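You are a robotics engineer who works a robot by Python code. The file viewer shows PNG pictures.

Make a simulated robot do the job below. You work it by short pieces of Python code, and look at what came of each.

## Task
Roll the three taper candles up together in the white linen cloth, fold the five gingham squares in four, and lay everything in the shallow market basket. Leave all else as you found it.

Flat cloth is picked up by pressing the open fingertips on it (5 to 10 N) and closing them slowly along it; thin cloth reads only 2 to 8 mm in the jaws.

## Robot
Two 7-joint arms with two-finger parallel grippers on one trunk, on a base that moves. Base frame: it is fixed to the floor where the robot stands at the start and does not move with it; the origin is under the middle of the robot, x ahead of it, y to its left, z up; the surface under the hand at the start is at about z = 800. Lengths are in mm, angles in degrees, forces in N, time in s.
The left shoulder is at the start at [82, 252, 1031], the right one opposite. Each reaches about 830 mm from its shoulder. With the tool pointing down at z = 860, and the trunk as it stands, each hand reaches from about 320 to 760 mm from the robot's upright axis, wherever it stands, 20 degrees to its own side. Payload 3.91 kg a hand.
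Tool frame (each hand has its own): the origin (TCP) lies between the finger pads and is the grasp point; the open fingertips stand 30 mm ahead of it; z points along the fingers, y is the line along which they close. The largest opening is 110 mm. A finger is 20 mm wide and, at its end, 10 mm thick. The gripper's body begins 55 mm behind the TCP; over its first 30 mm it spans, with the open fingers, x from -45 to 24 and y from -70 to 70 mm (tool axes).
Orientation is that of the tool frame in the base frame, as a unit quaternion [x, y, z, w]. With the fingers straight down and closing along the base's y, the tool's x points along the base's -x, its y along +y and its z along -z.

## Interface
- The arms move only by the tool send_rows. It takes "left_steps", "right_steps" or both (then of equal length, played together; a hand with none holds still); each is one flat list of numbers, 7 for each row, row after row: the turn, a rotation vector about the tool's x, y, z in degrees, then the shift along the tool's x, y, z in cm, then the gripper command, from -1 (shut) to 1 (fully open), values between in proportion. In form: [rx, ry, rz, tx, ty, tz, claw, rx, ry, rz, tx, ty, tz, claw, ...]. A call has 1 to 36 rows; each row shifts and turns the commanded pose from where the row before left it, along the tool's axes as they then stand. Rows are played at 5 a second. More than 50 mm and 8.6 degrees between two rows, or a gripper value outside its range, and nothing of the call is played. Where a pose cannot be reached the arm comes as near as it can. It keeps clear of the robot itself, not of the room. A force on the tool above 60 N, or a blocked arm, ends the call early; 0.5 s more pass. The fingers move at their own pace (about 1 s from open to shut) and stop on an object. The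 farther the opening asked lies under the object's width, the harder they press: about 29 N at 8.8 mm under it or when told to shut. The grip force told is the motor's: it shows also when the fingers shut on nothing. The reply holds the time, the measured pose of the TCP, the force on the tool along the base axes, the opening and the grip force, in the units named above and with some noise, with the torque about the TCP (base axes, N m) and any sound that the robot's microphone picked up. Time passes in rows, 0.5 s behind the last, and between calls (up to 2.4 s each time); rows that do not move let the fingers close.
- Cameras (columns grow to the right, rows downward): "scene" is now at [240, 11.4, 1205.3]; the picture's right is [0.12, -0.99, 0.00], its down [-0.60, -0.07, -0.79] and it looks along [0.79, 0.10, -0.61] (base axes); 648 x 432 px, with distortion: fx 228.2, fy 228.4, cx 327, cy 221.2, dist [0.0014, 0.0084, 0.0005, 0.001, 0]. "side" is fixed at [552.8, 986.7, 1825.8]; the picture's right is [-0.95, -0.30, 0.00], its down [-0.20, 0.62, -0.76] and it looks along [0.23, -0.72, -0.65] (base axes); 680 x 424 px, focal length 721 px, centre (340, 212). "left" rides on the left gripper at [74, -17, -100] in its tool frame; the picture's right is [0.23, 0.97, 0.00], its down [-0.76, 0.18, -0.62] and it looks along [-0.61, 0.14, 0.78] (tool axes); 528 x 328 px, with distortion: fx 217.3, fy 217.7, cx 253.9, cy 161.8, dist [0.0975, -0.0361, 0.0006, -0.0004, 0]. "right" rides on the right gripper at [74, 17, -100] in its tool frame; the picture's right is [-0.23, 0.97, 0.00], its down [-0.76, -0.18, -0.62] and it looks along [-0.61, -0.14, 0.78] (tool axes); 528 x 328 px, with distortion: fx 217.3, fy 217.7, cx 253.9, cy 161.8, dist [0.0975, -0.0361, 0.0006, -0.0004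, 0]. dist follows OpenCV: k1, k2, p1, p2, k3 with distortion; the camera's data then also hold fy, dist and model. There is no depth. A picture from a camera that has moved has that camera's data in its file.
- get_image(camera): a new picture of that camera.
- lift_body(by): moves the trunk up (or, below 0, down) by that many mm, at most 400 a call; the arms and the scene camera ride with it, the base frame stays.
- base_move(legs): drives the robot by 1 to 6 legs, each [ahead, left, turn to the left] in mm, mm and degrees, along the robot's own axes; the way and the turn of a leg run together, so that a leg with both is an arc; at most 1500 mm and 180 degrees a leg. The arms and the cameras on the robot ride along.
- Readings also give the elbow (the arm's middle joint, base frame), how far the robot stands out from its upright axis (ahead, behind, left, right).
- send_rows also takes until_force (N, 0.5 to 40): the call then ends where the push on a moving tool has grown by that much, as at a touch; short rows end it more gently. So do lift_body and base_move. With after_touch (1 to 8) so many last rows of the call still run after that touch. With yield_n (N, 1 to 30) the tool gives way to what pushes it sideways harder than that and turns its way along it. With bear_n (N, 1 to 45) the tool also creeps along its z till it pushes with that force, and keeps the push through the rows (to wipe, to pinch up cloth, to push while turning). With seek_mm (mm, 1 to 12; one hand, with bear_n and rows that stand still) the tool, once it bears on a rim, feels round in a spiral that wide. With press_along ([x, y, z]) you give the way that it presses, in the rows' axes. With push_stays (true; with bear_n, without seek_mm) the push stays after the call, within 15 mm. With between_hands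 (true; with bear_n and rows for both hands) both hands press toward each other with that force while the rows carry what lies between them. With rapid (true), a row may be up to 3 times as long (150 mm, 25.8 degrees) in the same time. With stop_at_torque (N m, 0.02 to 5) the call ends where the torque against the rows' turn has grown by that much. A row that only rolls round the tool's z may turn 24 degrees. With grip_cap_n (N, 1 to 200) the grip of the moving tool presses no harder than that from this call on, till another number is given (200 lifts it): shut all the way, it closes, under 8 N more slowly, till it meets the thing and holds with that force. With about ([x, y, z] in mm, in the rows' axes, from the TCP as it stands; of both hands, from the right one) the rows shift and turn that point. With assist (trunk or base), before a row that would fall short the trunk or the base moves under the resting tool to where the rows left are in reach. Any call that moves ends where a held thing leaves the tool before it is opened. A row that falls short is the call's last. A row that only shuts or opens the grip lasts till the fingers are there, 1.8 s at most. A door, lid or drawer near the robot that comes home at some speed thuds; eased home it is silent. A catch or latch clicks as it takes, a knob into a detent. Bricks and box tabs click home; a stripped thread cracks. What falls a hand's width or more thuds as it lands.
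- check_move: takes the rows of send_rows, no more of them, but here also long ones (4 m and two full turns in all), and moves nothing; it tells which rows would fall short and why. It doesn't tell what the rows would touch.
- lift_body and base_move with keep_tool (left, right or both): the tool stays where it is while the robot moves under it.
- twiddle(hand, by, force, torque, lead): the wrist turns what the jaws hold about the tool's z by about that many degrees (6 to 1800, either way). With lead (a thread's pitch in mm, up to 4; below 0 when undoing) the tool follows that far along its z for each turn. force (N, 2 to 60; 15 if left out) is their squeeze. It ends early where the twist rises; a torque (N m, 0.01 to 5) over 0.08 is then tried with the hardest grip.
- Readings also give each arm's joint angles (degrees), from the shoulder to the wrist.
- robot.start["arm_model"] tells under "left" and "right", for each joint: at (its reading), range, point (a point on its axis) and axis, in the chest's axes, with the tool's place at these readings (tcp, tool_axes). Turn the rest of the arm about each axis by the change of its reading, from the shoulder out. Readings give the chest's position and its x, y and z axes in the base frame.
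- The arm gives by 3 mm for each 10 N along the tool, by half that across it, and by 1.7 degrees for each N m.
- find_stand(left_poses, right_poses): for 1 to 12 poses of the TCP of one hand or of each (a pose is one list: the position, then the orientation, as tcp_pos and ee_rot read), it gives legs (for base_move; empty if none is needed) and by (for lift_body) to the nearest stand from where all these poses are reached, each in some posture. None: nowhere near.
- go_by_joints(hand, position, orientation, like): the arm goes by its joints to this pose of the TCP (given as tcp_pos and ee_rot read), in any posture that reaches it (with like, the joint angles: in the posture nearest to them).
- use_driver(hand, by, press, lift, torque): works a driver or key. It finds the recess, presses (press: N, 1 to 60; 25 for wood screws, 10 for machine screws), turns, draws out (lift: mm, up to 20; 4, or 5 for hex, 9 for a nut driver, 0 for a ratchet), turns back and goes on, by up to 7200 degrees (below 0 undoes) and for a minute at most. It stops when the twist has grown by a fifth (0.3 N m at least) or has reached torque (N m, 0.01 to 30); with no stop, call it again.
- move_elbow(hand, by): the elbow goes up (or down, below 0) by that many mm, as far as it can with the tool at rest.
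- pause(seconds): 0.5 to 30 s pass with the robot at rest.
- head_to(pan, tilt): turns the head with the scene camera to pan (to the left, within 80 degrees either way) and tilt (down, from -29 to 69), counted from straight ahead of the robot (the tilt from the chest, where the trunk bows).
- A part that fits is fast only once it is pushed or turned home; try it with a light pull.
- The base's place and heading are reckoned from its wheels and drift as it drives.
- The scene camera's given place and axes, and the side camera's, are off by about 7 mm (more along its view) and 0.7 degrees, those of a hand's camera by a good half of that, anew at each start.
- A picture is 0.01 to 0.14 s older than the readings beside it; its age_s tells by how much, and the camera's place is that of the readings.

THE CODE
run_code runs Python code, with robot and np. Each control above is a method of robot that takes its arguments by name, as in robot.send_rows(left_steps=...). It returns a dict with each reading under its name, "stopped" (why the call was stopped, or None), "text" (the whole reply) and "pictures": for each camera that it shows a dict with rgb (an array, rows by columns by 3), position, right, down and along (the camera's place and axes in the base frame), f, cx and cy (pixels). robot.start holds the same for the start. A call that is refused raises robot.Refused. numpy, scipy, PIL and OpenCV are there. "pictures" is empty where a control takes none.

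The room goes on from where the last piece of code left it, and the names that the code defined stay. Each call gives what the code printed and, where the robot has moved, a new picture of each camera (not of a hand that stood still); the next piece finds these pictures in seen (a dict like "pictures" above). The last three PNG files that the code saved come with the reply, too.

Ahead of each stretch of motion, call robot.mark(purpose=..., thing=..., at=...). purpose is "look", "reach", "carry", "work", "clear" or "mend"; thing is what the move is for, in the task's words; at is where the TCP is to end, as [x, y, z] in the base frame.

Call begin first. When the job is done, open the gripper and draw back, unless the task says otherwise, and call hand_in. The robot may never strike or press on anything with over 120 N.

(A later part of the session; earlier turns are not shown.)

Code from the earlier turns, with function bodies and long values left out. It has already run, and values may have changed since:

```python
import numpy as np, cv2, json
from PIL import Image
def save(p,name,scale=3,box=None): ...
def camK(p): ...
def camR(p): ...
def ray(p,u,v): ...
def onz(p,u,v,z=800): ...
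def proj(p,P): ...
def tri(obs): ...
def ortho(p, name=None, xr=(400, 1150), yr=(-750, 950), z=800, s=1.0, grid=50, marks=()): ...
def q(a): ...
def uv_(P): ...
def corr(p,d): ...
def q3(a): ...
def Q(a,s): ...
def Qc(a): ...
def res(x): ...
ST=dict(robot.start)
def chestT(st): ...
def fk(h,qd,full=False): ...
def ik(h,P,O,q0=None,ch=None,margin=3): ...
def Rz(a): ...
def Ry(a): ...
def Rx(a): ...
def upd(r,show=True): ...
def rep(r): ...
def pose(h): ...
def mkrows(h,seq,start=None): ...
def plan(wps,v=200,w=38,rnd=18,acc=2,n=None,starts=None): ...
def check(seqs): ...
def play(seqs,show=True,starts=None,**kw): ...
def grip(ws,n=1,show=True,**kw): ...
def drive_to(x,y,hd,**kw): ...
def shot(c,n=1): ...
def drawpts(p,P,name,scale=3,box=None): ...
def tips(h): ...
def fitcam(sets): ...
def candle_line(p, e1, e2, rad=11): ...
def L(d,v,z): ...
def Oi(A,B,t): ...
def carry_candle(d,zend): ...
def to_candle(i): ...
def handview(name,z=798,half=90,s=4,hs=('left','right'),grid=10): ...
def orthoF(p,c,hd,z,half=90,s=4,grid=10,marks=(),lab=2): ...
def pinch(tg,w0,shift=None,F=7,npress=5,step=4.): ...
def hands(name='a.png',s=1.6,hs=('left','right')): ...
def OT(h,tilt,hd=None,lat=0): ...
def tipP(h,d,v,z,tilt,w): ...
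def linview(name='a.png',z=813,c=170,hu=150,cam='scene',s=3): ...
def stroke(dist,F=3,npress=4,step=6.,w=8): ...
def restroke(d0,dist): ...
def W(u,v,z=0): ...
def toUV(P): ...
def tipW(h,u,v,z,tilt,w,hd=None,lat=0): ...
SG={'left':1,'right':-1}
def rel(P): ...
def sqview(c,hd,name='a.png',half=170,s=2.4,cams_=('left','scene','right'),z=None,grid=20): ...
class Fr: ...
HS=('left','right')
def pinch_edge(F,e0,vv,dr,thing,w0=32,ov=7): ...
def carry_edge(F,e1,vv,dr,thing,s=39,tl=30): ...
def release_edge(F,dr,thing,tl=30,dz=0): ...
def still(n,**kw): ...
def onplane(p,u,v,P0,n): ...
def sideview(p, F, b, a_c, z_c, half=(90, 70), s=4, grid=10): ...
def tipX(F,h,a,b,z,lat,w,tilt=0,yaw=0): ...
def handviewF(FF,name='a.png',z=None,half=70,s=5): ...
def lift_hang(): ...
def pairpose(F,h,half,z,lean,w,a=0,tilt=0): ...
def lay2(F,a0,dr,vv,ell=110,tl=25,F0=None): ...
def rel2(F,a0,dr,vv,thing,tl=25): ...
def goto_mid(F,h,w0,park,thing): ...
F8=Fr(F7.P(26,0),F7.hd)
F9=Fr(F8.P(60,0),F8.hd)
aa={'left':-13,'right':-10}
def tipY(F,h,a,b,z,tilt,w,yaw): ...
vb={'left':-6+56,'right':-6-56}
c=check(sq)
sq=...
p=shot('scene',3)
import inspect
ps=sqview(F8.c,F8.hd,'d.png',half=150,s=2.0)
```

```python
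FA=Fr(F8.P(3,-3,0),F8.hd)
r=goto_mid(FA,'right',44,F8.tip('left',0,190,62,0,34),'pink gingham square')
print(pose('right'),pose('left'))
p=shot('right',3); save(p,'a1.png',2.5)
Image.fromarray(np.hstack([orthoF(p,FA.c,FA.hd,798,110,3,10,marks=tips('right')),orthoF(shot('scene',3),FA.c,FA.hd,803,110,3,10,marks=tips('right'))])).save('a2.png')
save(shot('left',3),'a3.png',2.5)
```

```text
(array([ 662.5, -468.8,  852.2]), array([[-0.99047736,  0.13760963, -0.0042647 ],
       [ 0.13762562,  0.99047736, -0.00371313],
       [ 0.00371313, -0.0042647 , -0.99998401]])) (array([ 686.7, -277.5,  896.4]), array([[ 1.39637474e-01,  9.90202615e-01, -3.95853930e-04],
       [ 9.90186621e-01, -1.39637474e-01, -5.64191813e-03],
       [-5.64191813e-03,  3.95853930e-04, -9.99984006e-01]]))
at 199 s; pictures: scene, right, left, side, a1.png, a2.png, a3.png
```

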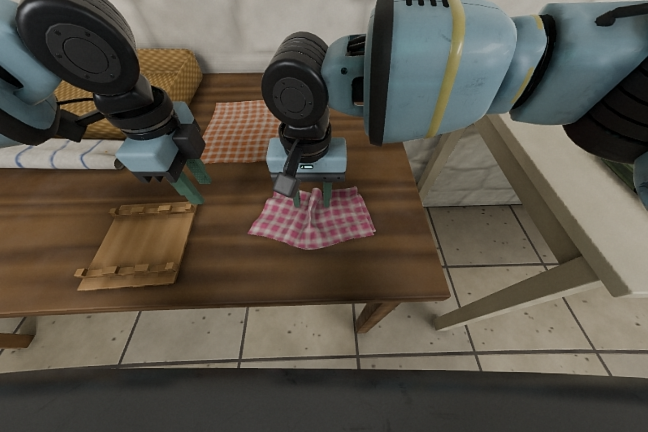

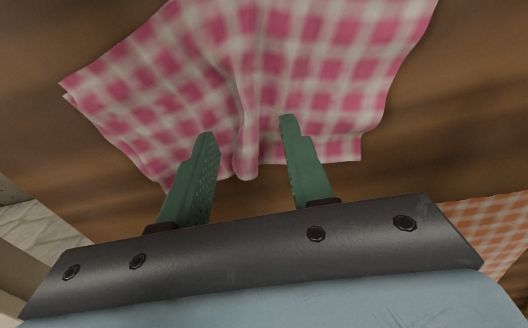

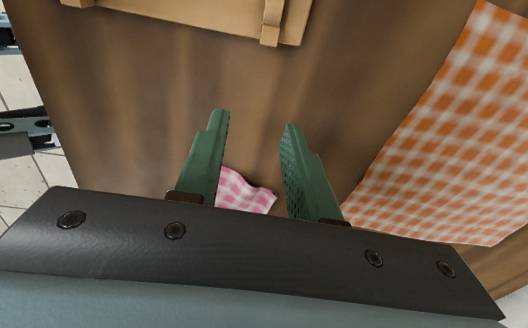

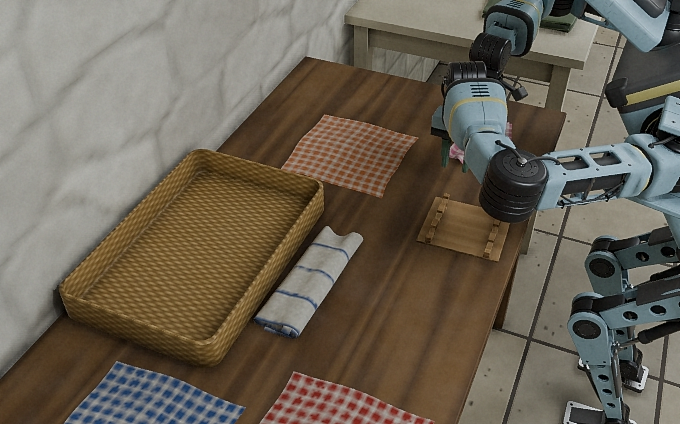

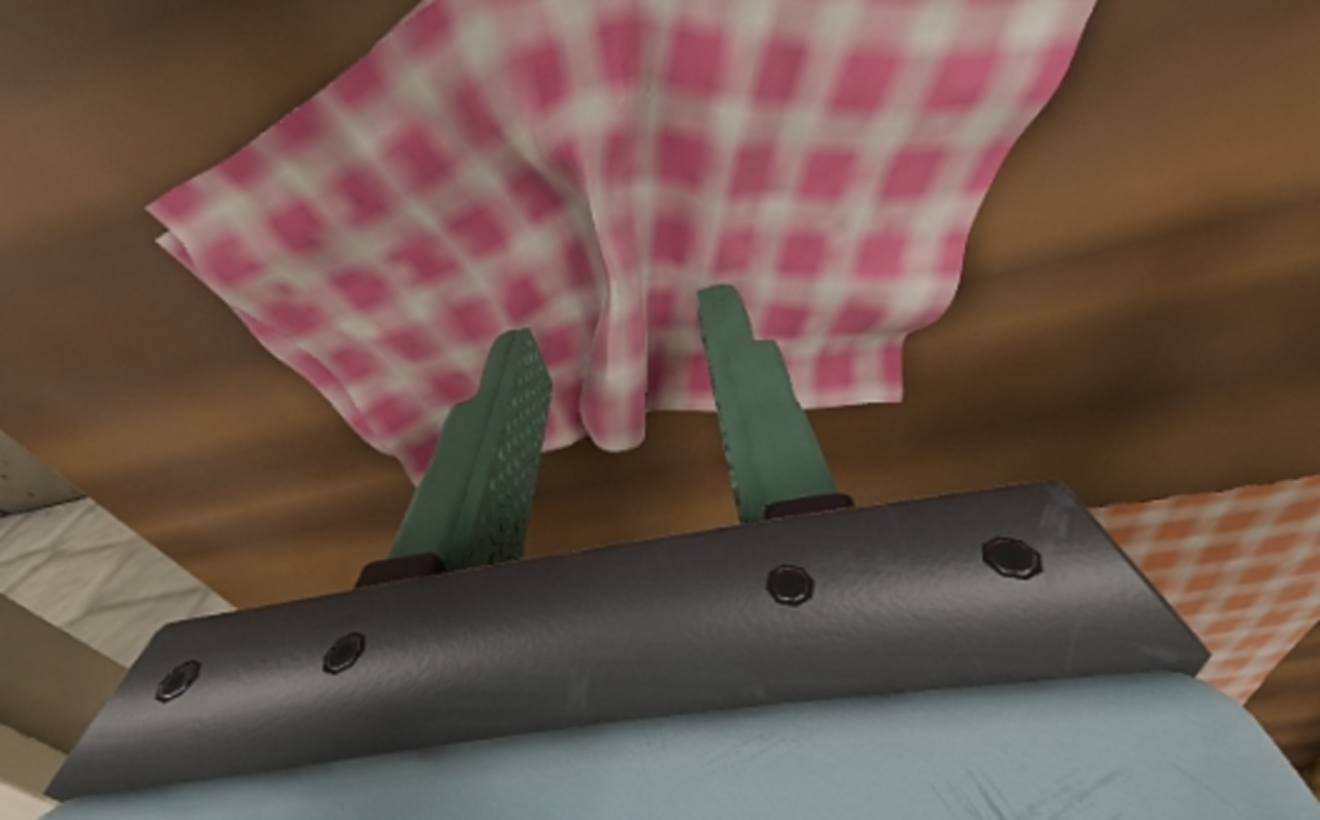

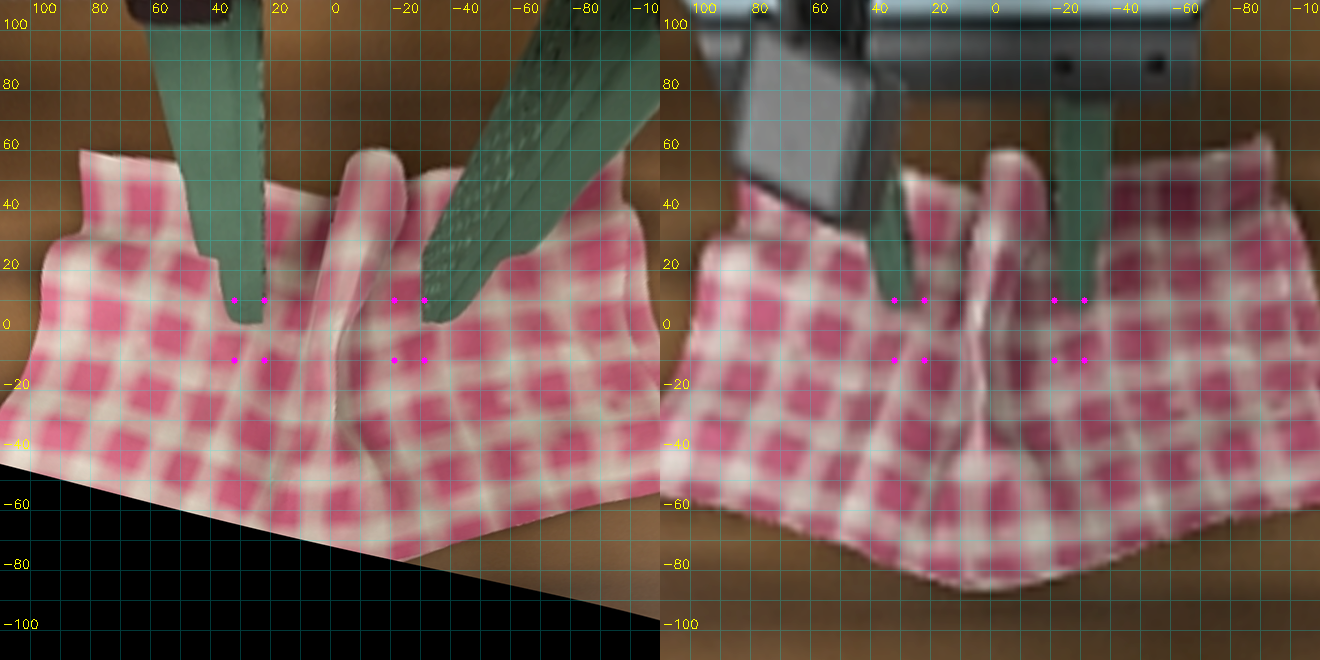

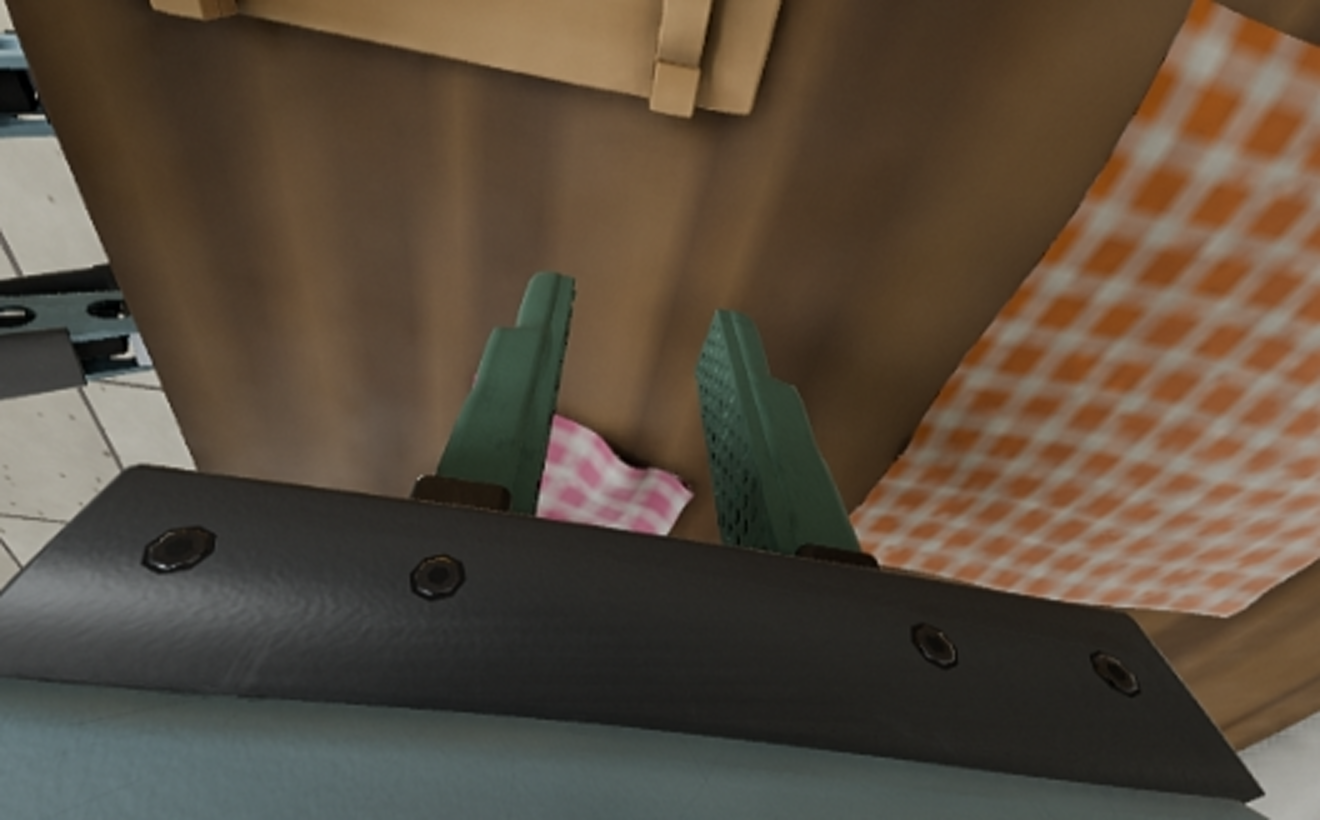

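```python
FB=Fr(FA.P(5,1,0),FA.hd)
robot.mark(purpose='reach',thing='pink gingham square',at=list(tipX(FB,'right',0,0,3,0,0)[0]))
sq={'right':[tipX(FB,'right',a,b,z,0,w) for a,b,z,w in [(-2,0,17,42),(0,0,9,40),(0,0,4,38),(0,0,3,34),(0,0,3,28),(0,0,3,22),(0,0,3,16),(0,0,3,10),(0,0,3,4),(0,0,3,0),(0,0,3,0),(0,0,3,0)]]}
r=play(sq,grip_cap_n=200)
p=shot('right',3); save(p,'a1.png',2.5)
Image.fromarray(np.hstack([orthoF(p,FB.c,FB.hd,798,110,3,10,marks=tips('right')),orthoF(shot('scene',3),FB.c,FB.hd,803,110,3,10,marks=tips('right'))])).save('a2.png')
```

```text
t=211.4 stop=None
  l [686.8, -277.7, 896.5] w=34.9 gf=0.1 F=[-0.2, -0.5, -0.3] T=[0.08, -0.03, -0.01]
  r [667.8, -469.1, 831.3] w=8.5 gf=15.2 F=[-0.2, 0.2, 0.3] T=[-0.02, -0.02, 0.0]
  left_mean force: [-0.35, -0.45, -0.38]
  right_mean force: [-0.17, 0.24, 0.32]
  right joints allow a turn about the tool's z of: [90.0, -250.0]
at 211 s; pictures: scene, right, side, a1.png, a2.png
```

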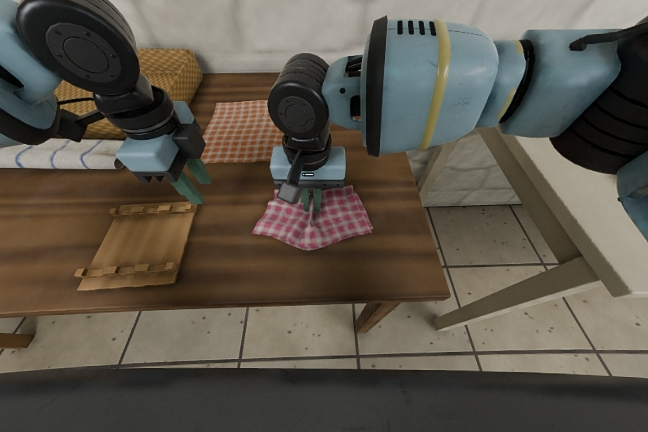

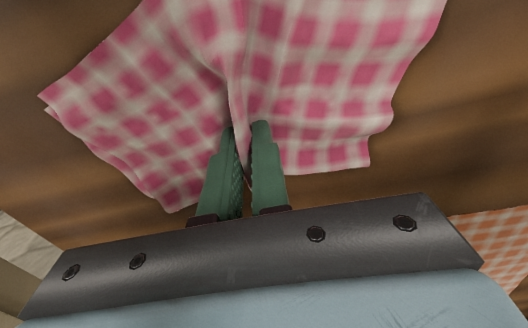

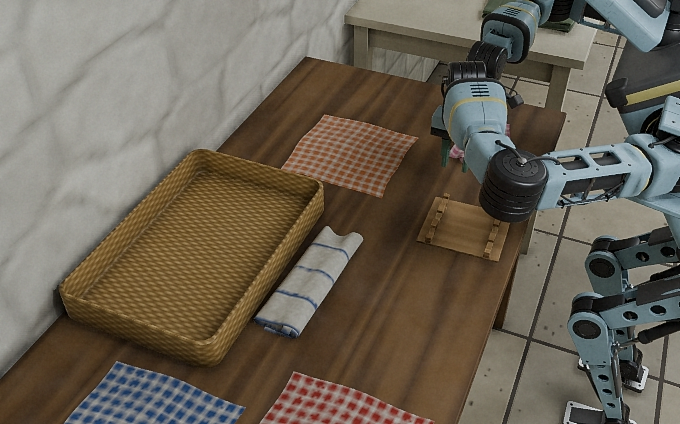

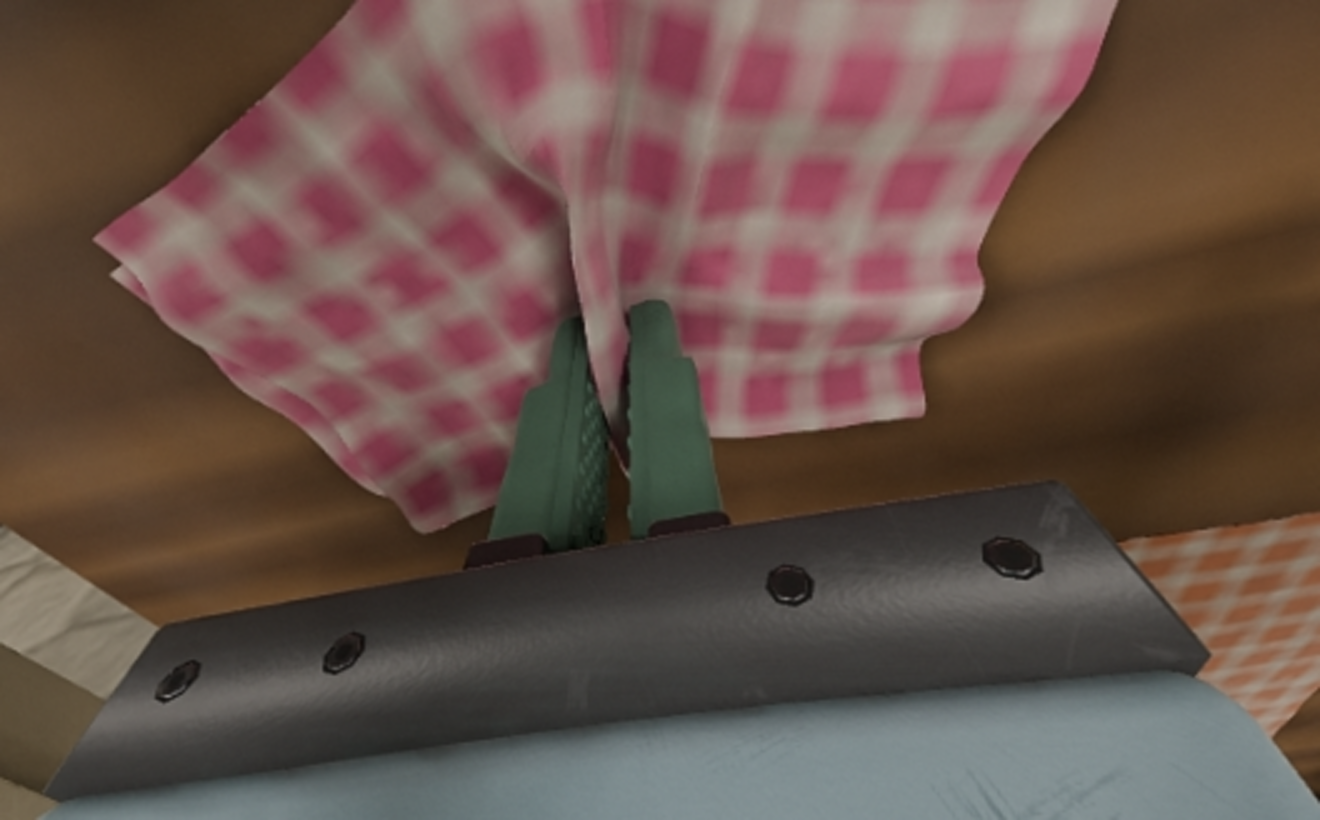

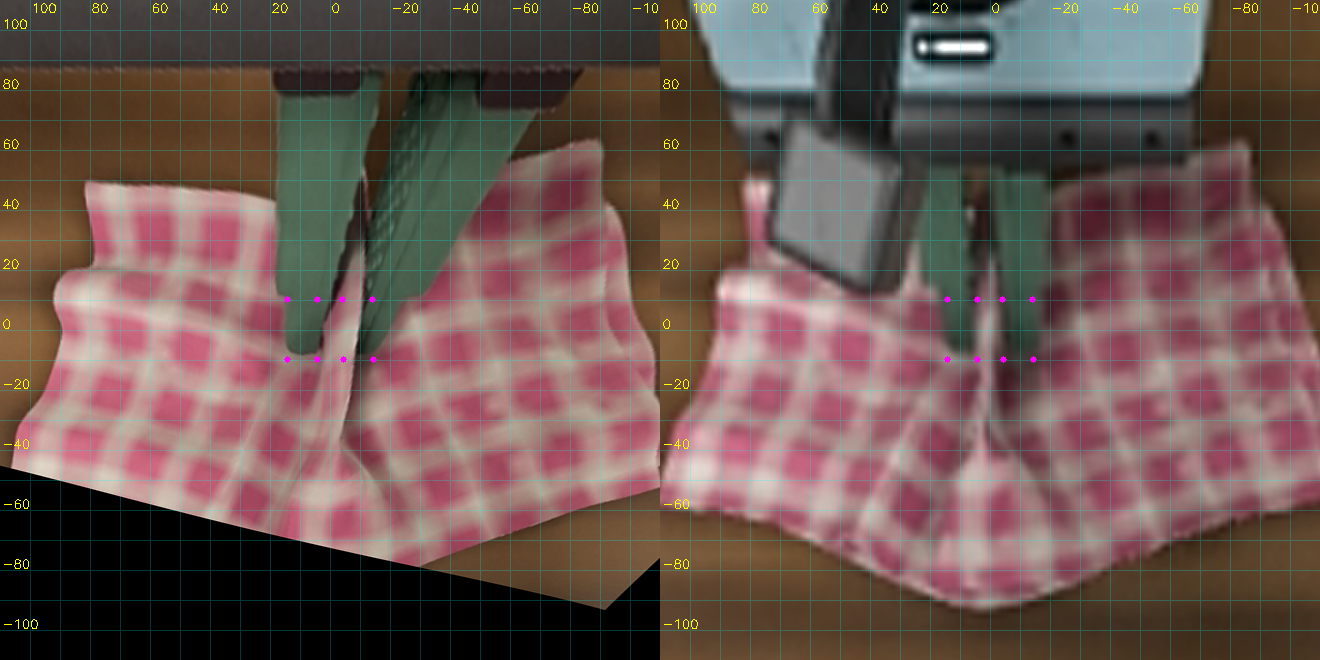

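```python
robot.mark(purpose='work',thing='pink gingham square',at=list(tipX(FB,'right',0,0,125,0,0)[0]))
sq={'right':[tipX(FB,'right',0,0,z,0,0) for z in (8,18,30,42,50)]}
r=play(sq)
p=shot('right',3); save(p,'a1.png',2.5)
save(shot('scene',3),'a2.png',6,(230,150,400,270))
```

```text
t=212.9 stop=None
  l [686.9, -277.7, 896.3] w=34.9 gf=0.0 F=[-0.6, -0.2, -0.3] T=[0.04, -0.08, -0.01]
  r [667.8, -469.0, 877.7] w=8.5 gf=15.4 F=[0.1, 0.1, 0.0] T=[0.0, 0.01, -0.01]
  right joints allow a turn about the tool's z of: [90.0, -250.0]
at 213 s; pictures: scene, right, side, a1.png, a2.png
```

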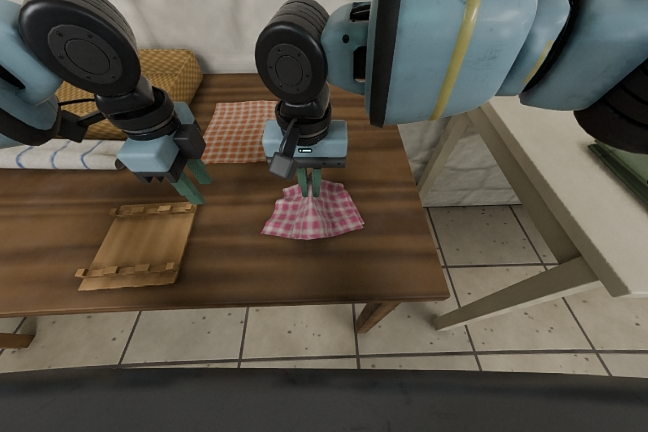

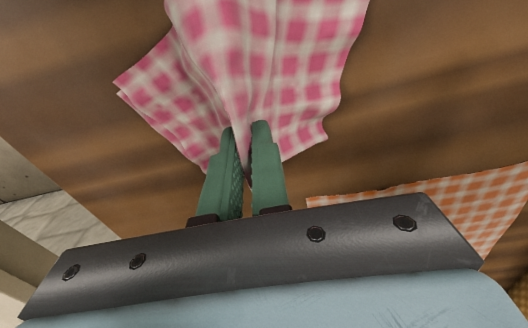

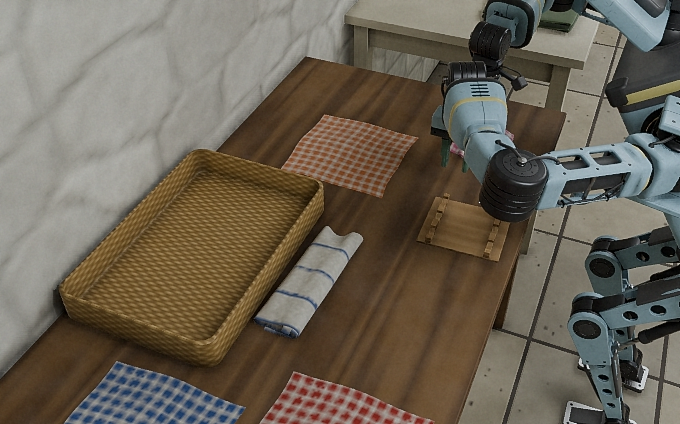

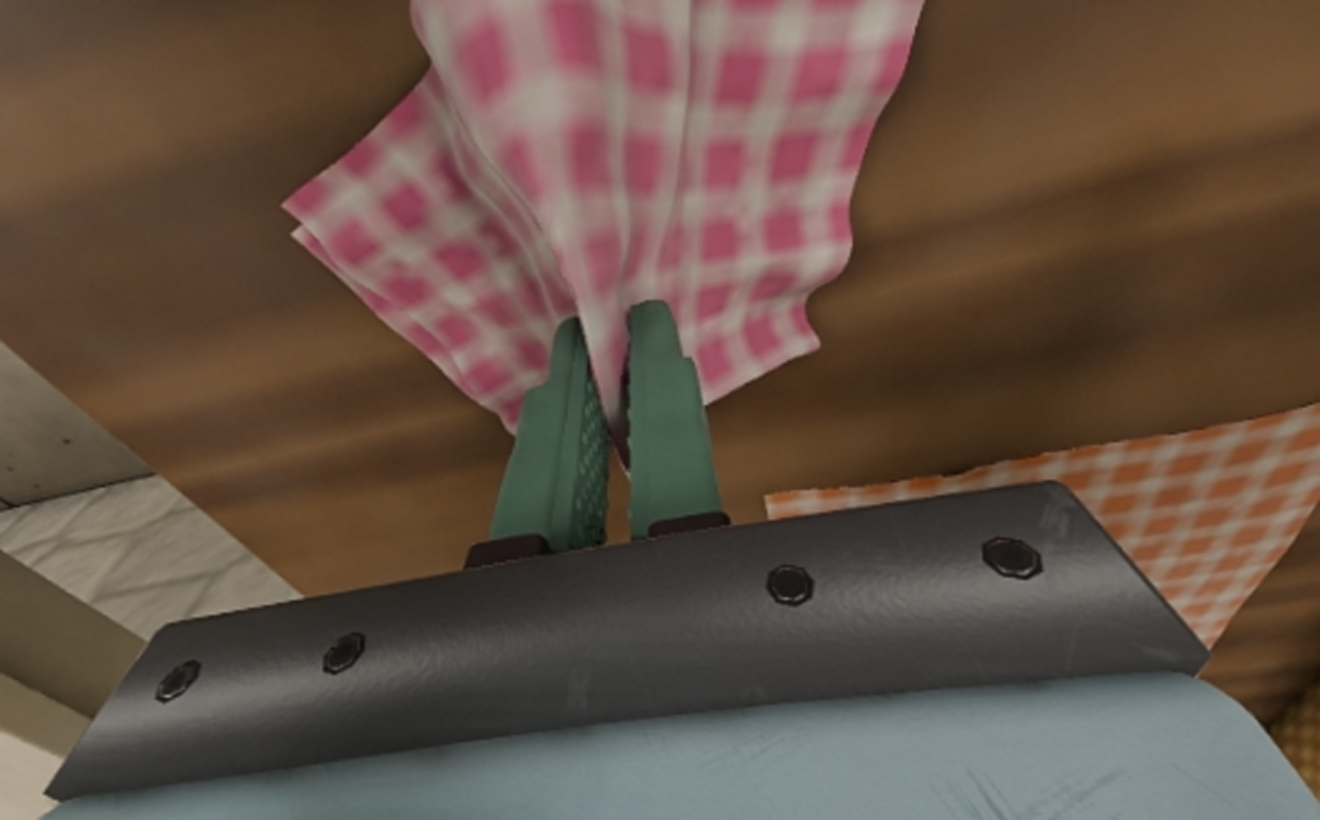

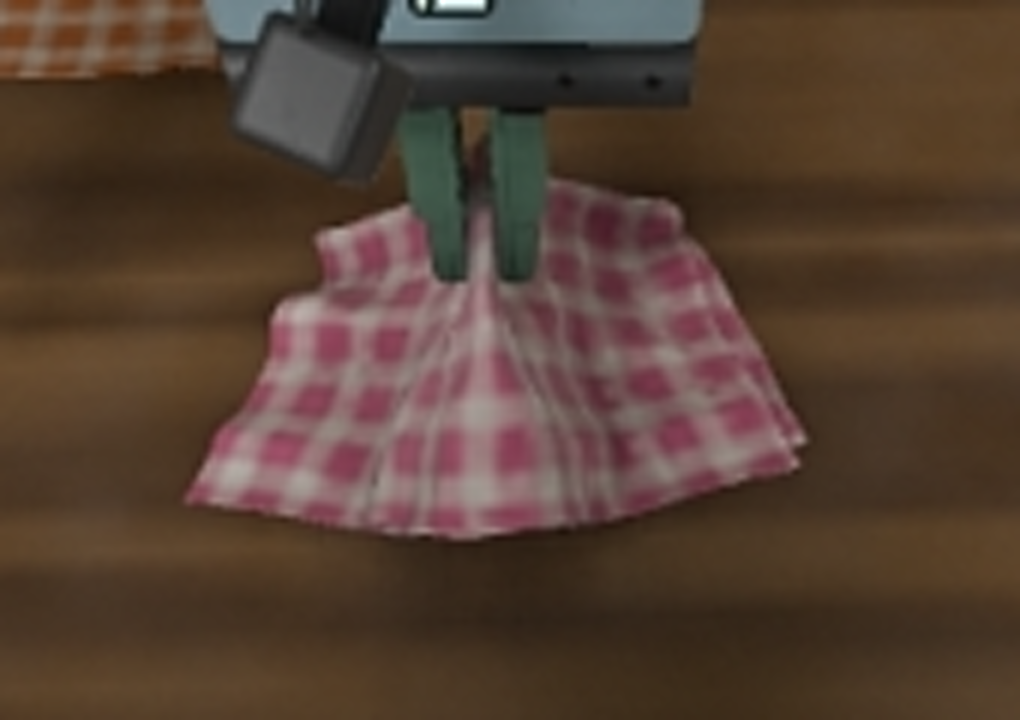

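```python
sq={'right':[tipX(FB,'right',0,0,z,0,0) for z in (58,74,92,108,120,125)]}
r=play(sq)
p=shot('right',3); save(p,'a1.png',2.5)
save(shot('scene',3),'a2.png',6,(230,130,400,270))
save(shot('left',3),'a3.png',2)
```

```text
t=214.5 stop=None
  l [686.9, -277.7, 896.5] w=34.9 gf=0.0 F=[-0.7, -0.4, -0.3] T=[0.07, -0.1, -0.01]
  r [667.5, -468.1, 953.0] w=8.5 gf=15.1 F=[-0.3, 0.3, -0.2] T=[-0.03, -0.04, -0.01]
  right joints allow a turn about the tool's z of: [100.0, -250.0]
at 215 s; pictures: scene, right, side, a1.png, a2.png, a3.png
```

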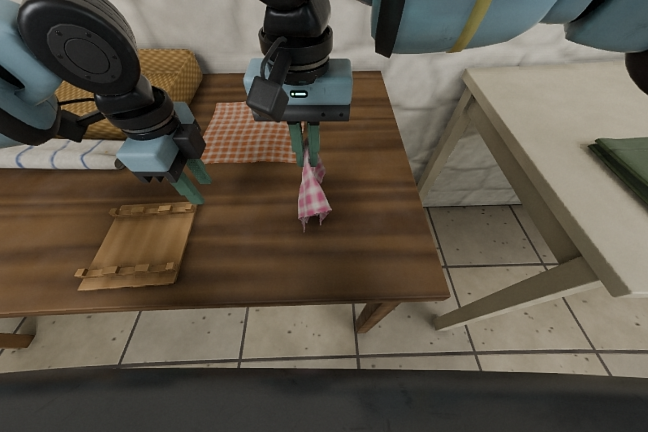

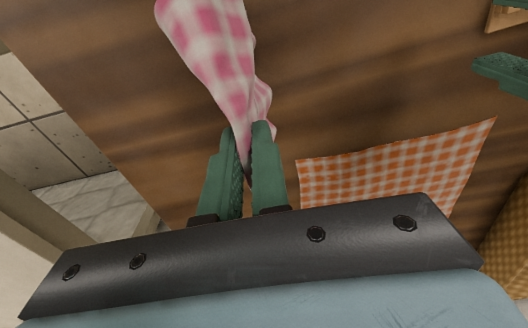

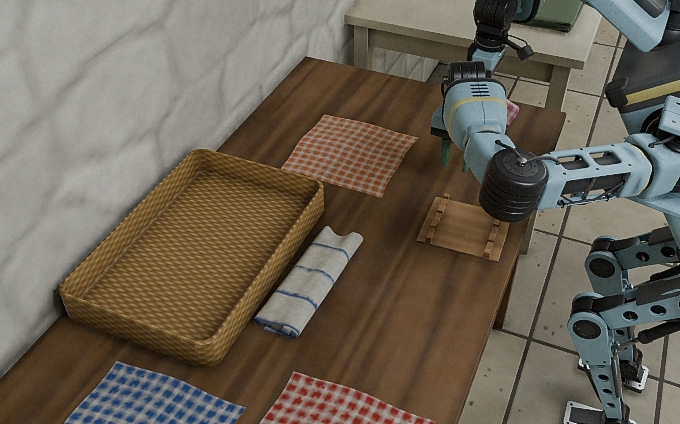

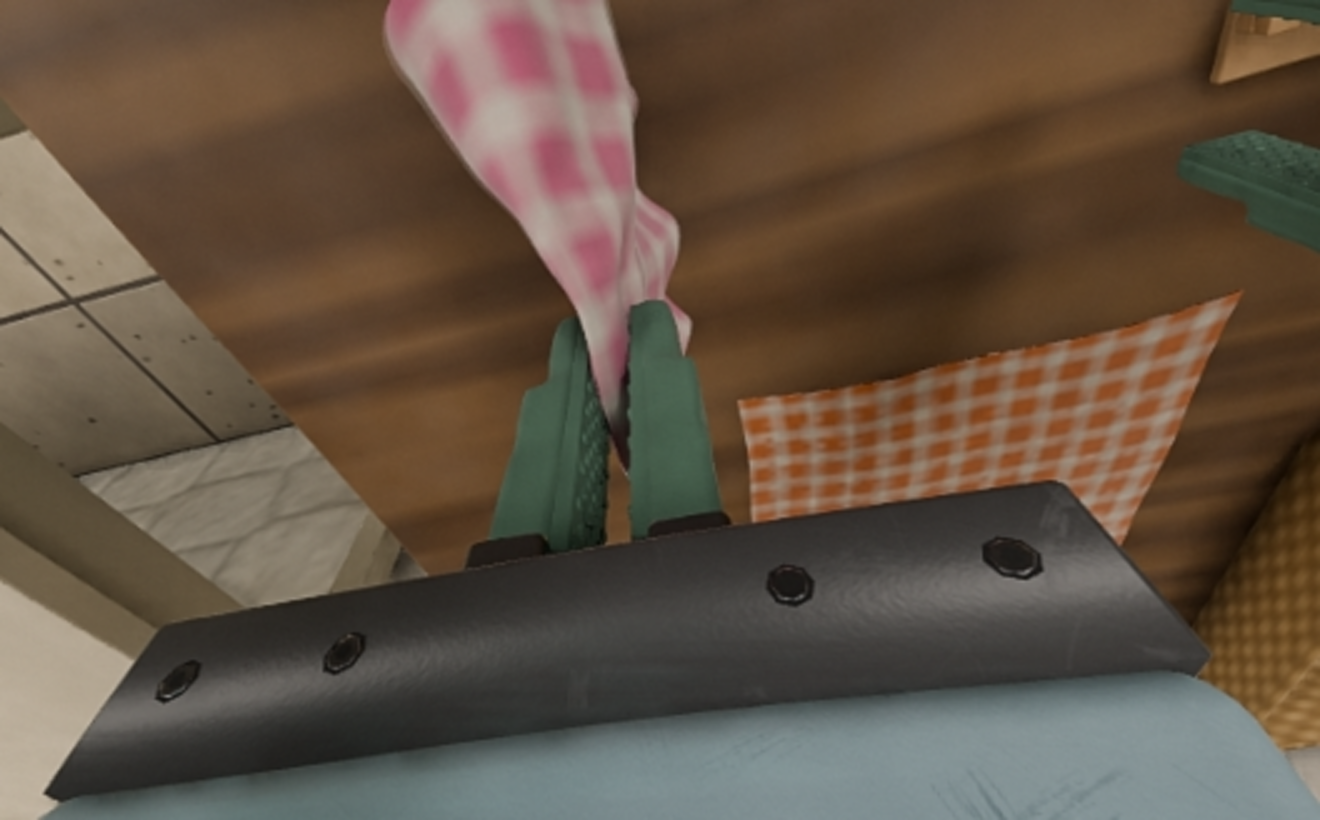

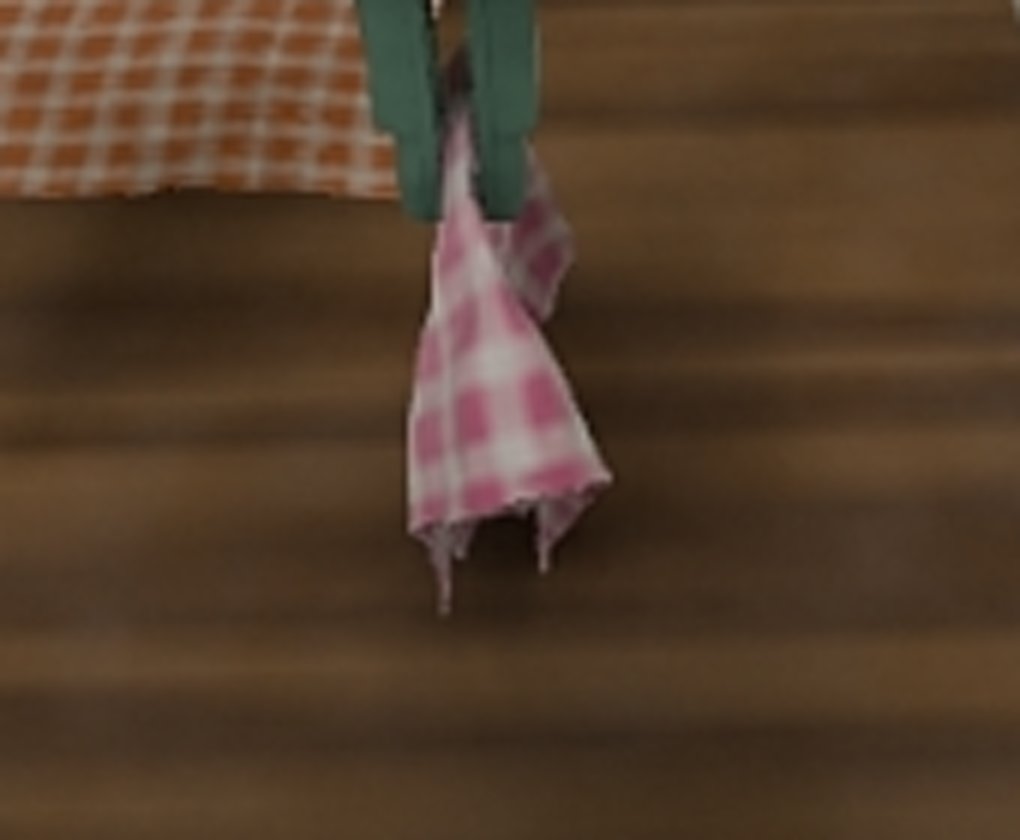

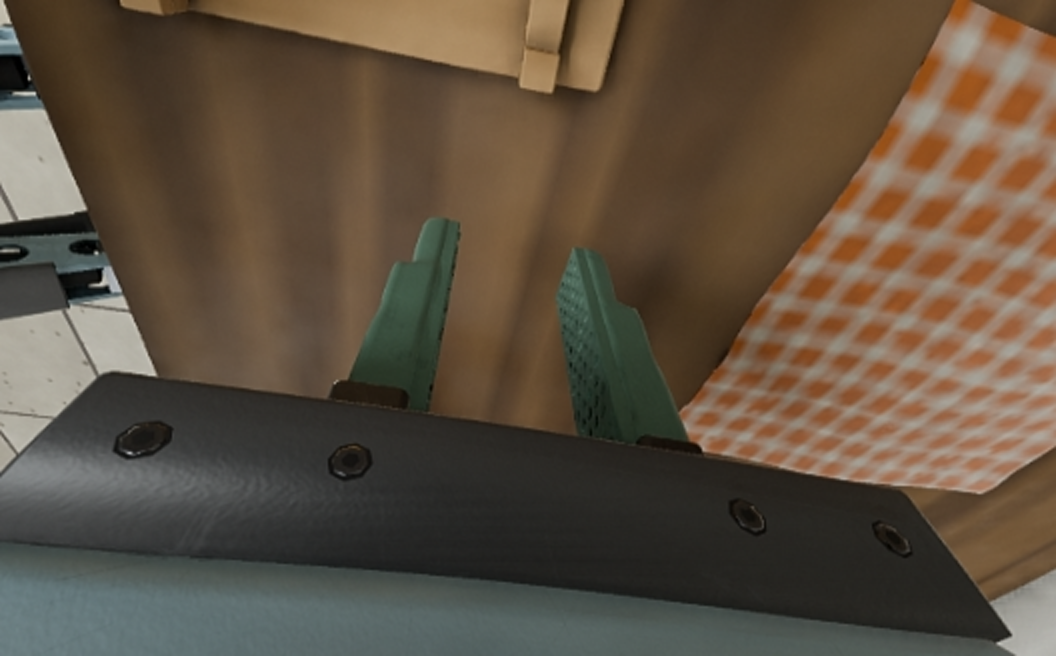

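```python
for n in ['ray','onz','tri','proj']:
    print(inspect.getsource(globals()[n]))
p=shot('scene',4)
top=FB.P(0,0,803+125+16)
def onsphere(p,uv,c,r):
    o=np.array(p['position'],float); d=onz(p,uv,0)-o; d/=np.linalg.norm(d)
    b=d@(o-c); q=b*b-((o-c)@(o-c)-r*r)
    if q<0: return [o-b*d]
    return [o+(-b+s*np.sqrt(q))*d for s in(-1,1)]
for uv,r_ in [((315,214.2),95),((304.2,232.5),155),((320.7,225.5),155),((331.7,210),100),((298.5,218),100)]:
    print(uv,[np.round(np.r_[FB.loc(x)[:2],x[2]-803],0) for x in onsphere(p,uv,top,r_)])
print(proj(p,np.array([FB.P(-10,0,803+125),top])))
save(shot('side',4),'a3.png',8,(470,70,550,150))
```

```text
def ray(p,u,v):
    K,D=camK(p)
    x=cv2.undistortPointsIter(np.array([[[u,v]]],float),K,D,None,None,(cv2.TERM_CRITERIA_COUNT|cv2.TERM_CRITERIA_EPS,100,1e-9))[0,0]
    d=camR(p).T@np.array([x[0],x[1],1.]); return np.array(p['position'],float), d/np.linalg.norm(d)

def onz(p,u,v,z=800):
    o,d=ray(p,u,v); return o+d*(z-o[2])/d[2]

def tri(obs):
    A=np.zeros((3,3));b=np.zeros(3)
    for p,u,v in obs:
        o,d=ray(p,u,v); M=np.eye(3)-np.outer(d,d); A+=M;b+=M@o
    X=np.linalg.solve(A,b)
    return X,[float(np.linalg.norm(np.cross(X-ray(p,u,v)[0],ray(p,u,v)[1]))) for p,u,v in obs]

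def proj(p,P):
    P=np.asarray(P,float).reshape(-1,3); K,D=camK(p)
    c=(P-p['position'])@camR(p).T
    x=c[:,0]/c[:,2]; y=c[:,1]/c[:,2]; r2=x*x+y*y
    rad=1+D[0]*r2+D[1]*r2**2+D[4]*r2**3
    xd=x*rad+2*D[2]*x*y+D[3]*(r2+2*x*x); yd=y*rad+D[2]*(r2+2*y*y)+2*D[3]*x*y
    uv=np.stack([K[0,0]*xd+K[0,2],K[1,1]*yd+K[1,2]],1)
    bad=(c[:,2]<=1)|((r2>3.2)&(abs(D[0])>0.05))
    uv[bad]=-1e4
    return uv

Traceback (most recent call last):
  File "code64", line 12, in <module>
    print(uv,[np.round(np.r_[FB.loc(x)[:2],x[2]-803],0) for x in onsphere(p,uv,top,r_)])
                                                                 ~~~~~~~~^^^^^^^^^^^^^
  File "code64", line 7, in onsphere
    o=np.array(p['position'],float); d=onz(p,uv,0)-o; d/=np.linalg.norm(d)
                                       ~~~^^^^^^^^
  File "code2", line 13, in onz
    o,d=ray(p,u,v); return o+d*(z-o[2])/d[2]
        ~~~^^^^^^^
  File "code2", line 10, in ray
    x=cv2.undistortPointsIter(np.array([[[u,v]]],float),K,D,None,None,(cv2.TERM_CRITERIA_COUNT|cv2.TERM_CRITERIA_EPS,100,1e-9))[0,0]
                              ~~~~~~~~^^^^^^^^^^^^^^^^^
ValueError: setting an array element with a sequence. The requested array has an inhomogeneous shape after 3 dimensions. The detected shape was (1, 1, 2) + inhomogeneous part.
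at 215 s; pictures: none, as the robot has not moved
```

```python
def onsphere(p,uv,c,r):
    o,d=ray(p,*uv)
    b=d@(o-c); q=b*b-((o-c)@(o-c)-r*r)
    if q<0: return [o-b*d]
    return [o+(-b+s*np.sqrt(q))*d for s in(-1,1)]
for uv,r_ in [((315,214.2),95),((304.2,232.5),155),((320.7,225.5),155),((331.7,210),100),((298.5,218),100)]:
    print(uv,[np.round(np.r_[FB.loc(x)[:2],x[2]-803],0) for x in onsphere(p,uv,top,r_)])
print(proj(p,np.array([FB.P(-10,0,803+125),top])))
save(shot('side',4),'a3.png',8,(470,70,550,150))
```

```text
(315, 214.2) [array([-88., -16., 108.]), array([-62., -13.,  71.])]
(304.2, 232.5) [array([-152.,   -9.,  169.]), array([-54.,  11.,  -4.])]
(320.7, 225.5) [array([-148.,  -27.,  177.]), array([-36., -20.,  -9.])]
(331.7, 210) [array([-90., -39., 121.]), array([-49., -40.,  64.])]
(298.5, 218) [array([-94.,   8., 107.]), array([-70.,  13.,  71.])]
[[306.04674187 166.27319762]
 [305.55747782 153.68661765]]
at 215 s; pictures: a3.png
```

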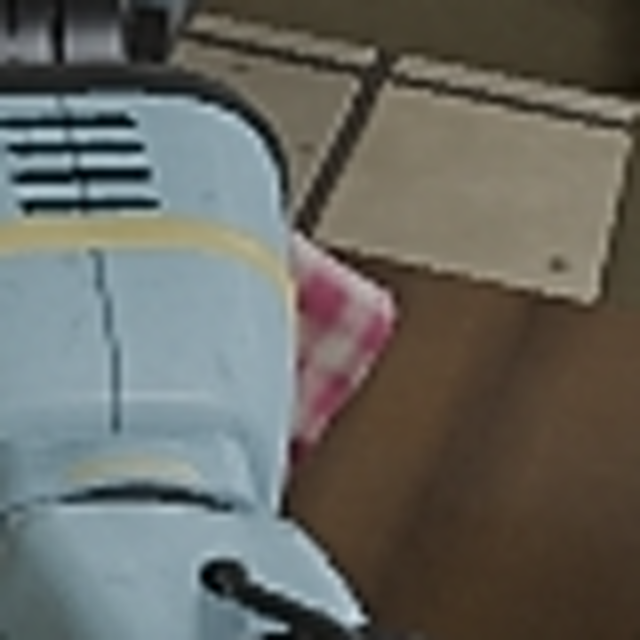

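```python
s_=shot('side',2)
for uv in [(315,214.2),(298.5,218),(305,216)]:
    X,e=tri([(p,*uv),(s_,518.8,108.8)]); print(np.round(np.r_[FB.loc(X)[:2],X[2]-803]),np.round(e,1))
for t in (0,-15,-25):
  for lat in (0,25,35):
    O=tipX(FB,'right',0,-125*(lat>0),12 if lat else 135,lat,0,tilt=t)
    sq=plan({'right':[O]},v=200); print(t,lat,check(sq)[:150])
```

```text
[-87. -16. 112.] [3.3 3.3]
[-94.   4. 122.] [8.1 8.1]
[-91.  -4. 119.] [5.9 5.9]
0 0 every row is in reach
0 25 every row is in reach
0 35 every row is in reach
-15 0 every row is in reach
-15 25 every row is in reach
-15 35 every row is in reach
-25 0 every row is in reach
-25 25 every row is in reach
-25 35 every row is in reach
at 215 s; pictures: scene, side
```

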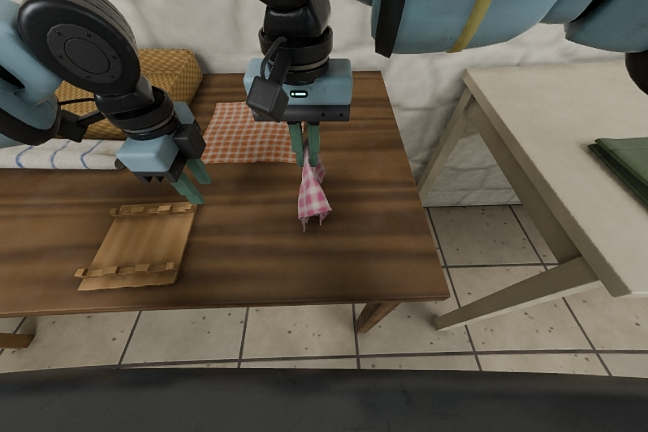

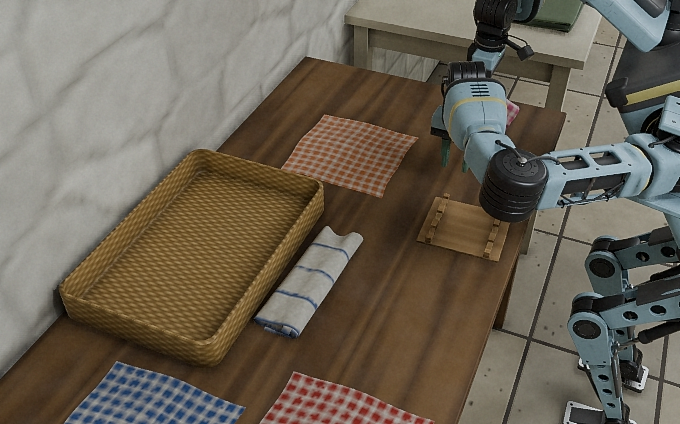

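```python
def lay1(F,h,dr,ell=112,tilt=-15,lat=38,b0=0,z0=0,first=None):
    # dr=-1: draw to the right, +1: to the left
    pts=[(10,ell+10,0.08,.8),(38,ell-16,.25,1),(78,ell-54,.55,1),(112,28,.85,1),(130,15,1,1)]
    wp=(first or [])+[tipX(F,h,0,b0+dr*b,z+z0,-dr*t*lat,0,tilt=tilt*k) for b,z,t,k in pts]
    sq=plan({h:wp},v=[150]*len(first or [])+[80,90,100,90,60],w=30); c=check(sq)
    if 'every row' not in c: print(c); return None
    return play(sq)
robot.mark(purpose='work',thing='pink gingham square',at=list(tipX(FB,'right',0,-130,15,38,0,tilt=-15)[0]))
r=lay1(FB,'right',-1)
p=shot('right',3); save(p,'a1.png',2.5)
save(shot('scene',3),'a2.png',6,(270,130,440,270))
```

```text
t=218.4 stop=None
  l [686.9, -277.4, 896.4] w=34.9 gf=0.0 F=[-0.7, -0.3, -0.1] T=[0.05, -0.1, -0.01]
  r [653.2, -617.8, 835.7] w=2.7 gf=29.0 F=[0.2, 0.2, 0.1] T=[-0.05, 0.06, 0.03]
  right joints allow a turn about the tool's z of: [150.0, -230.0]
at 218 s; pictures: scene, right, side, a1.png, a2.png
```

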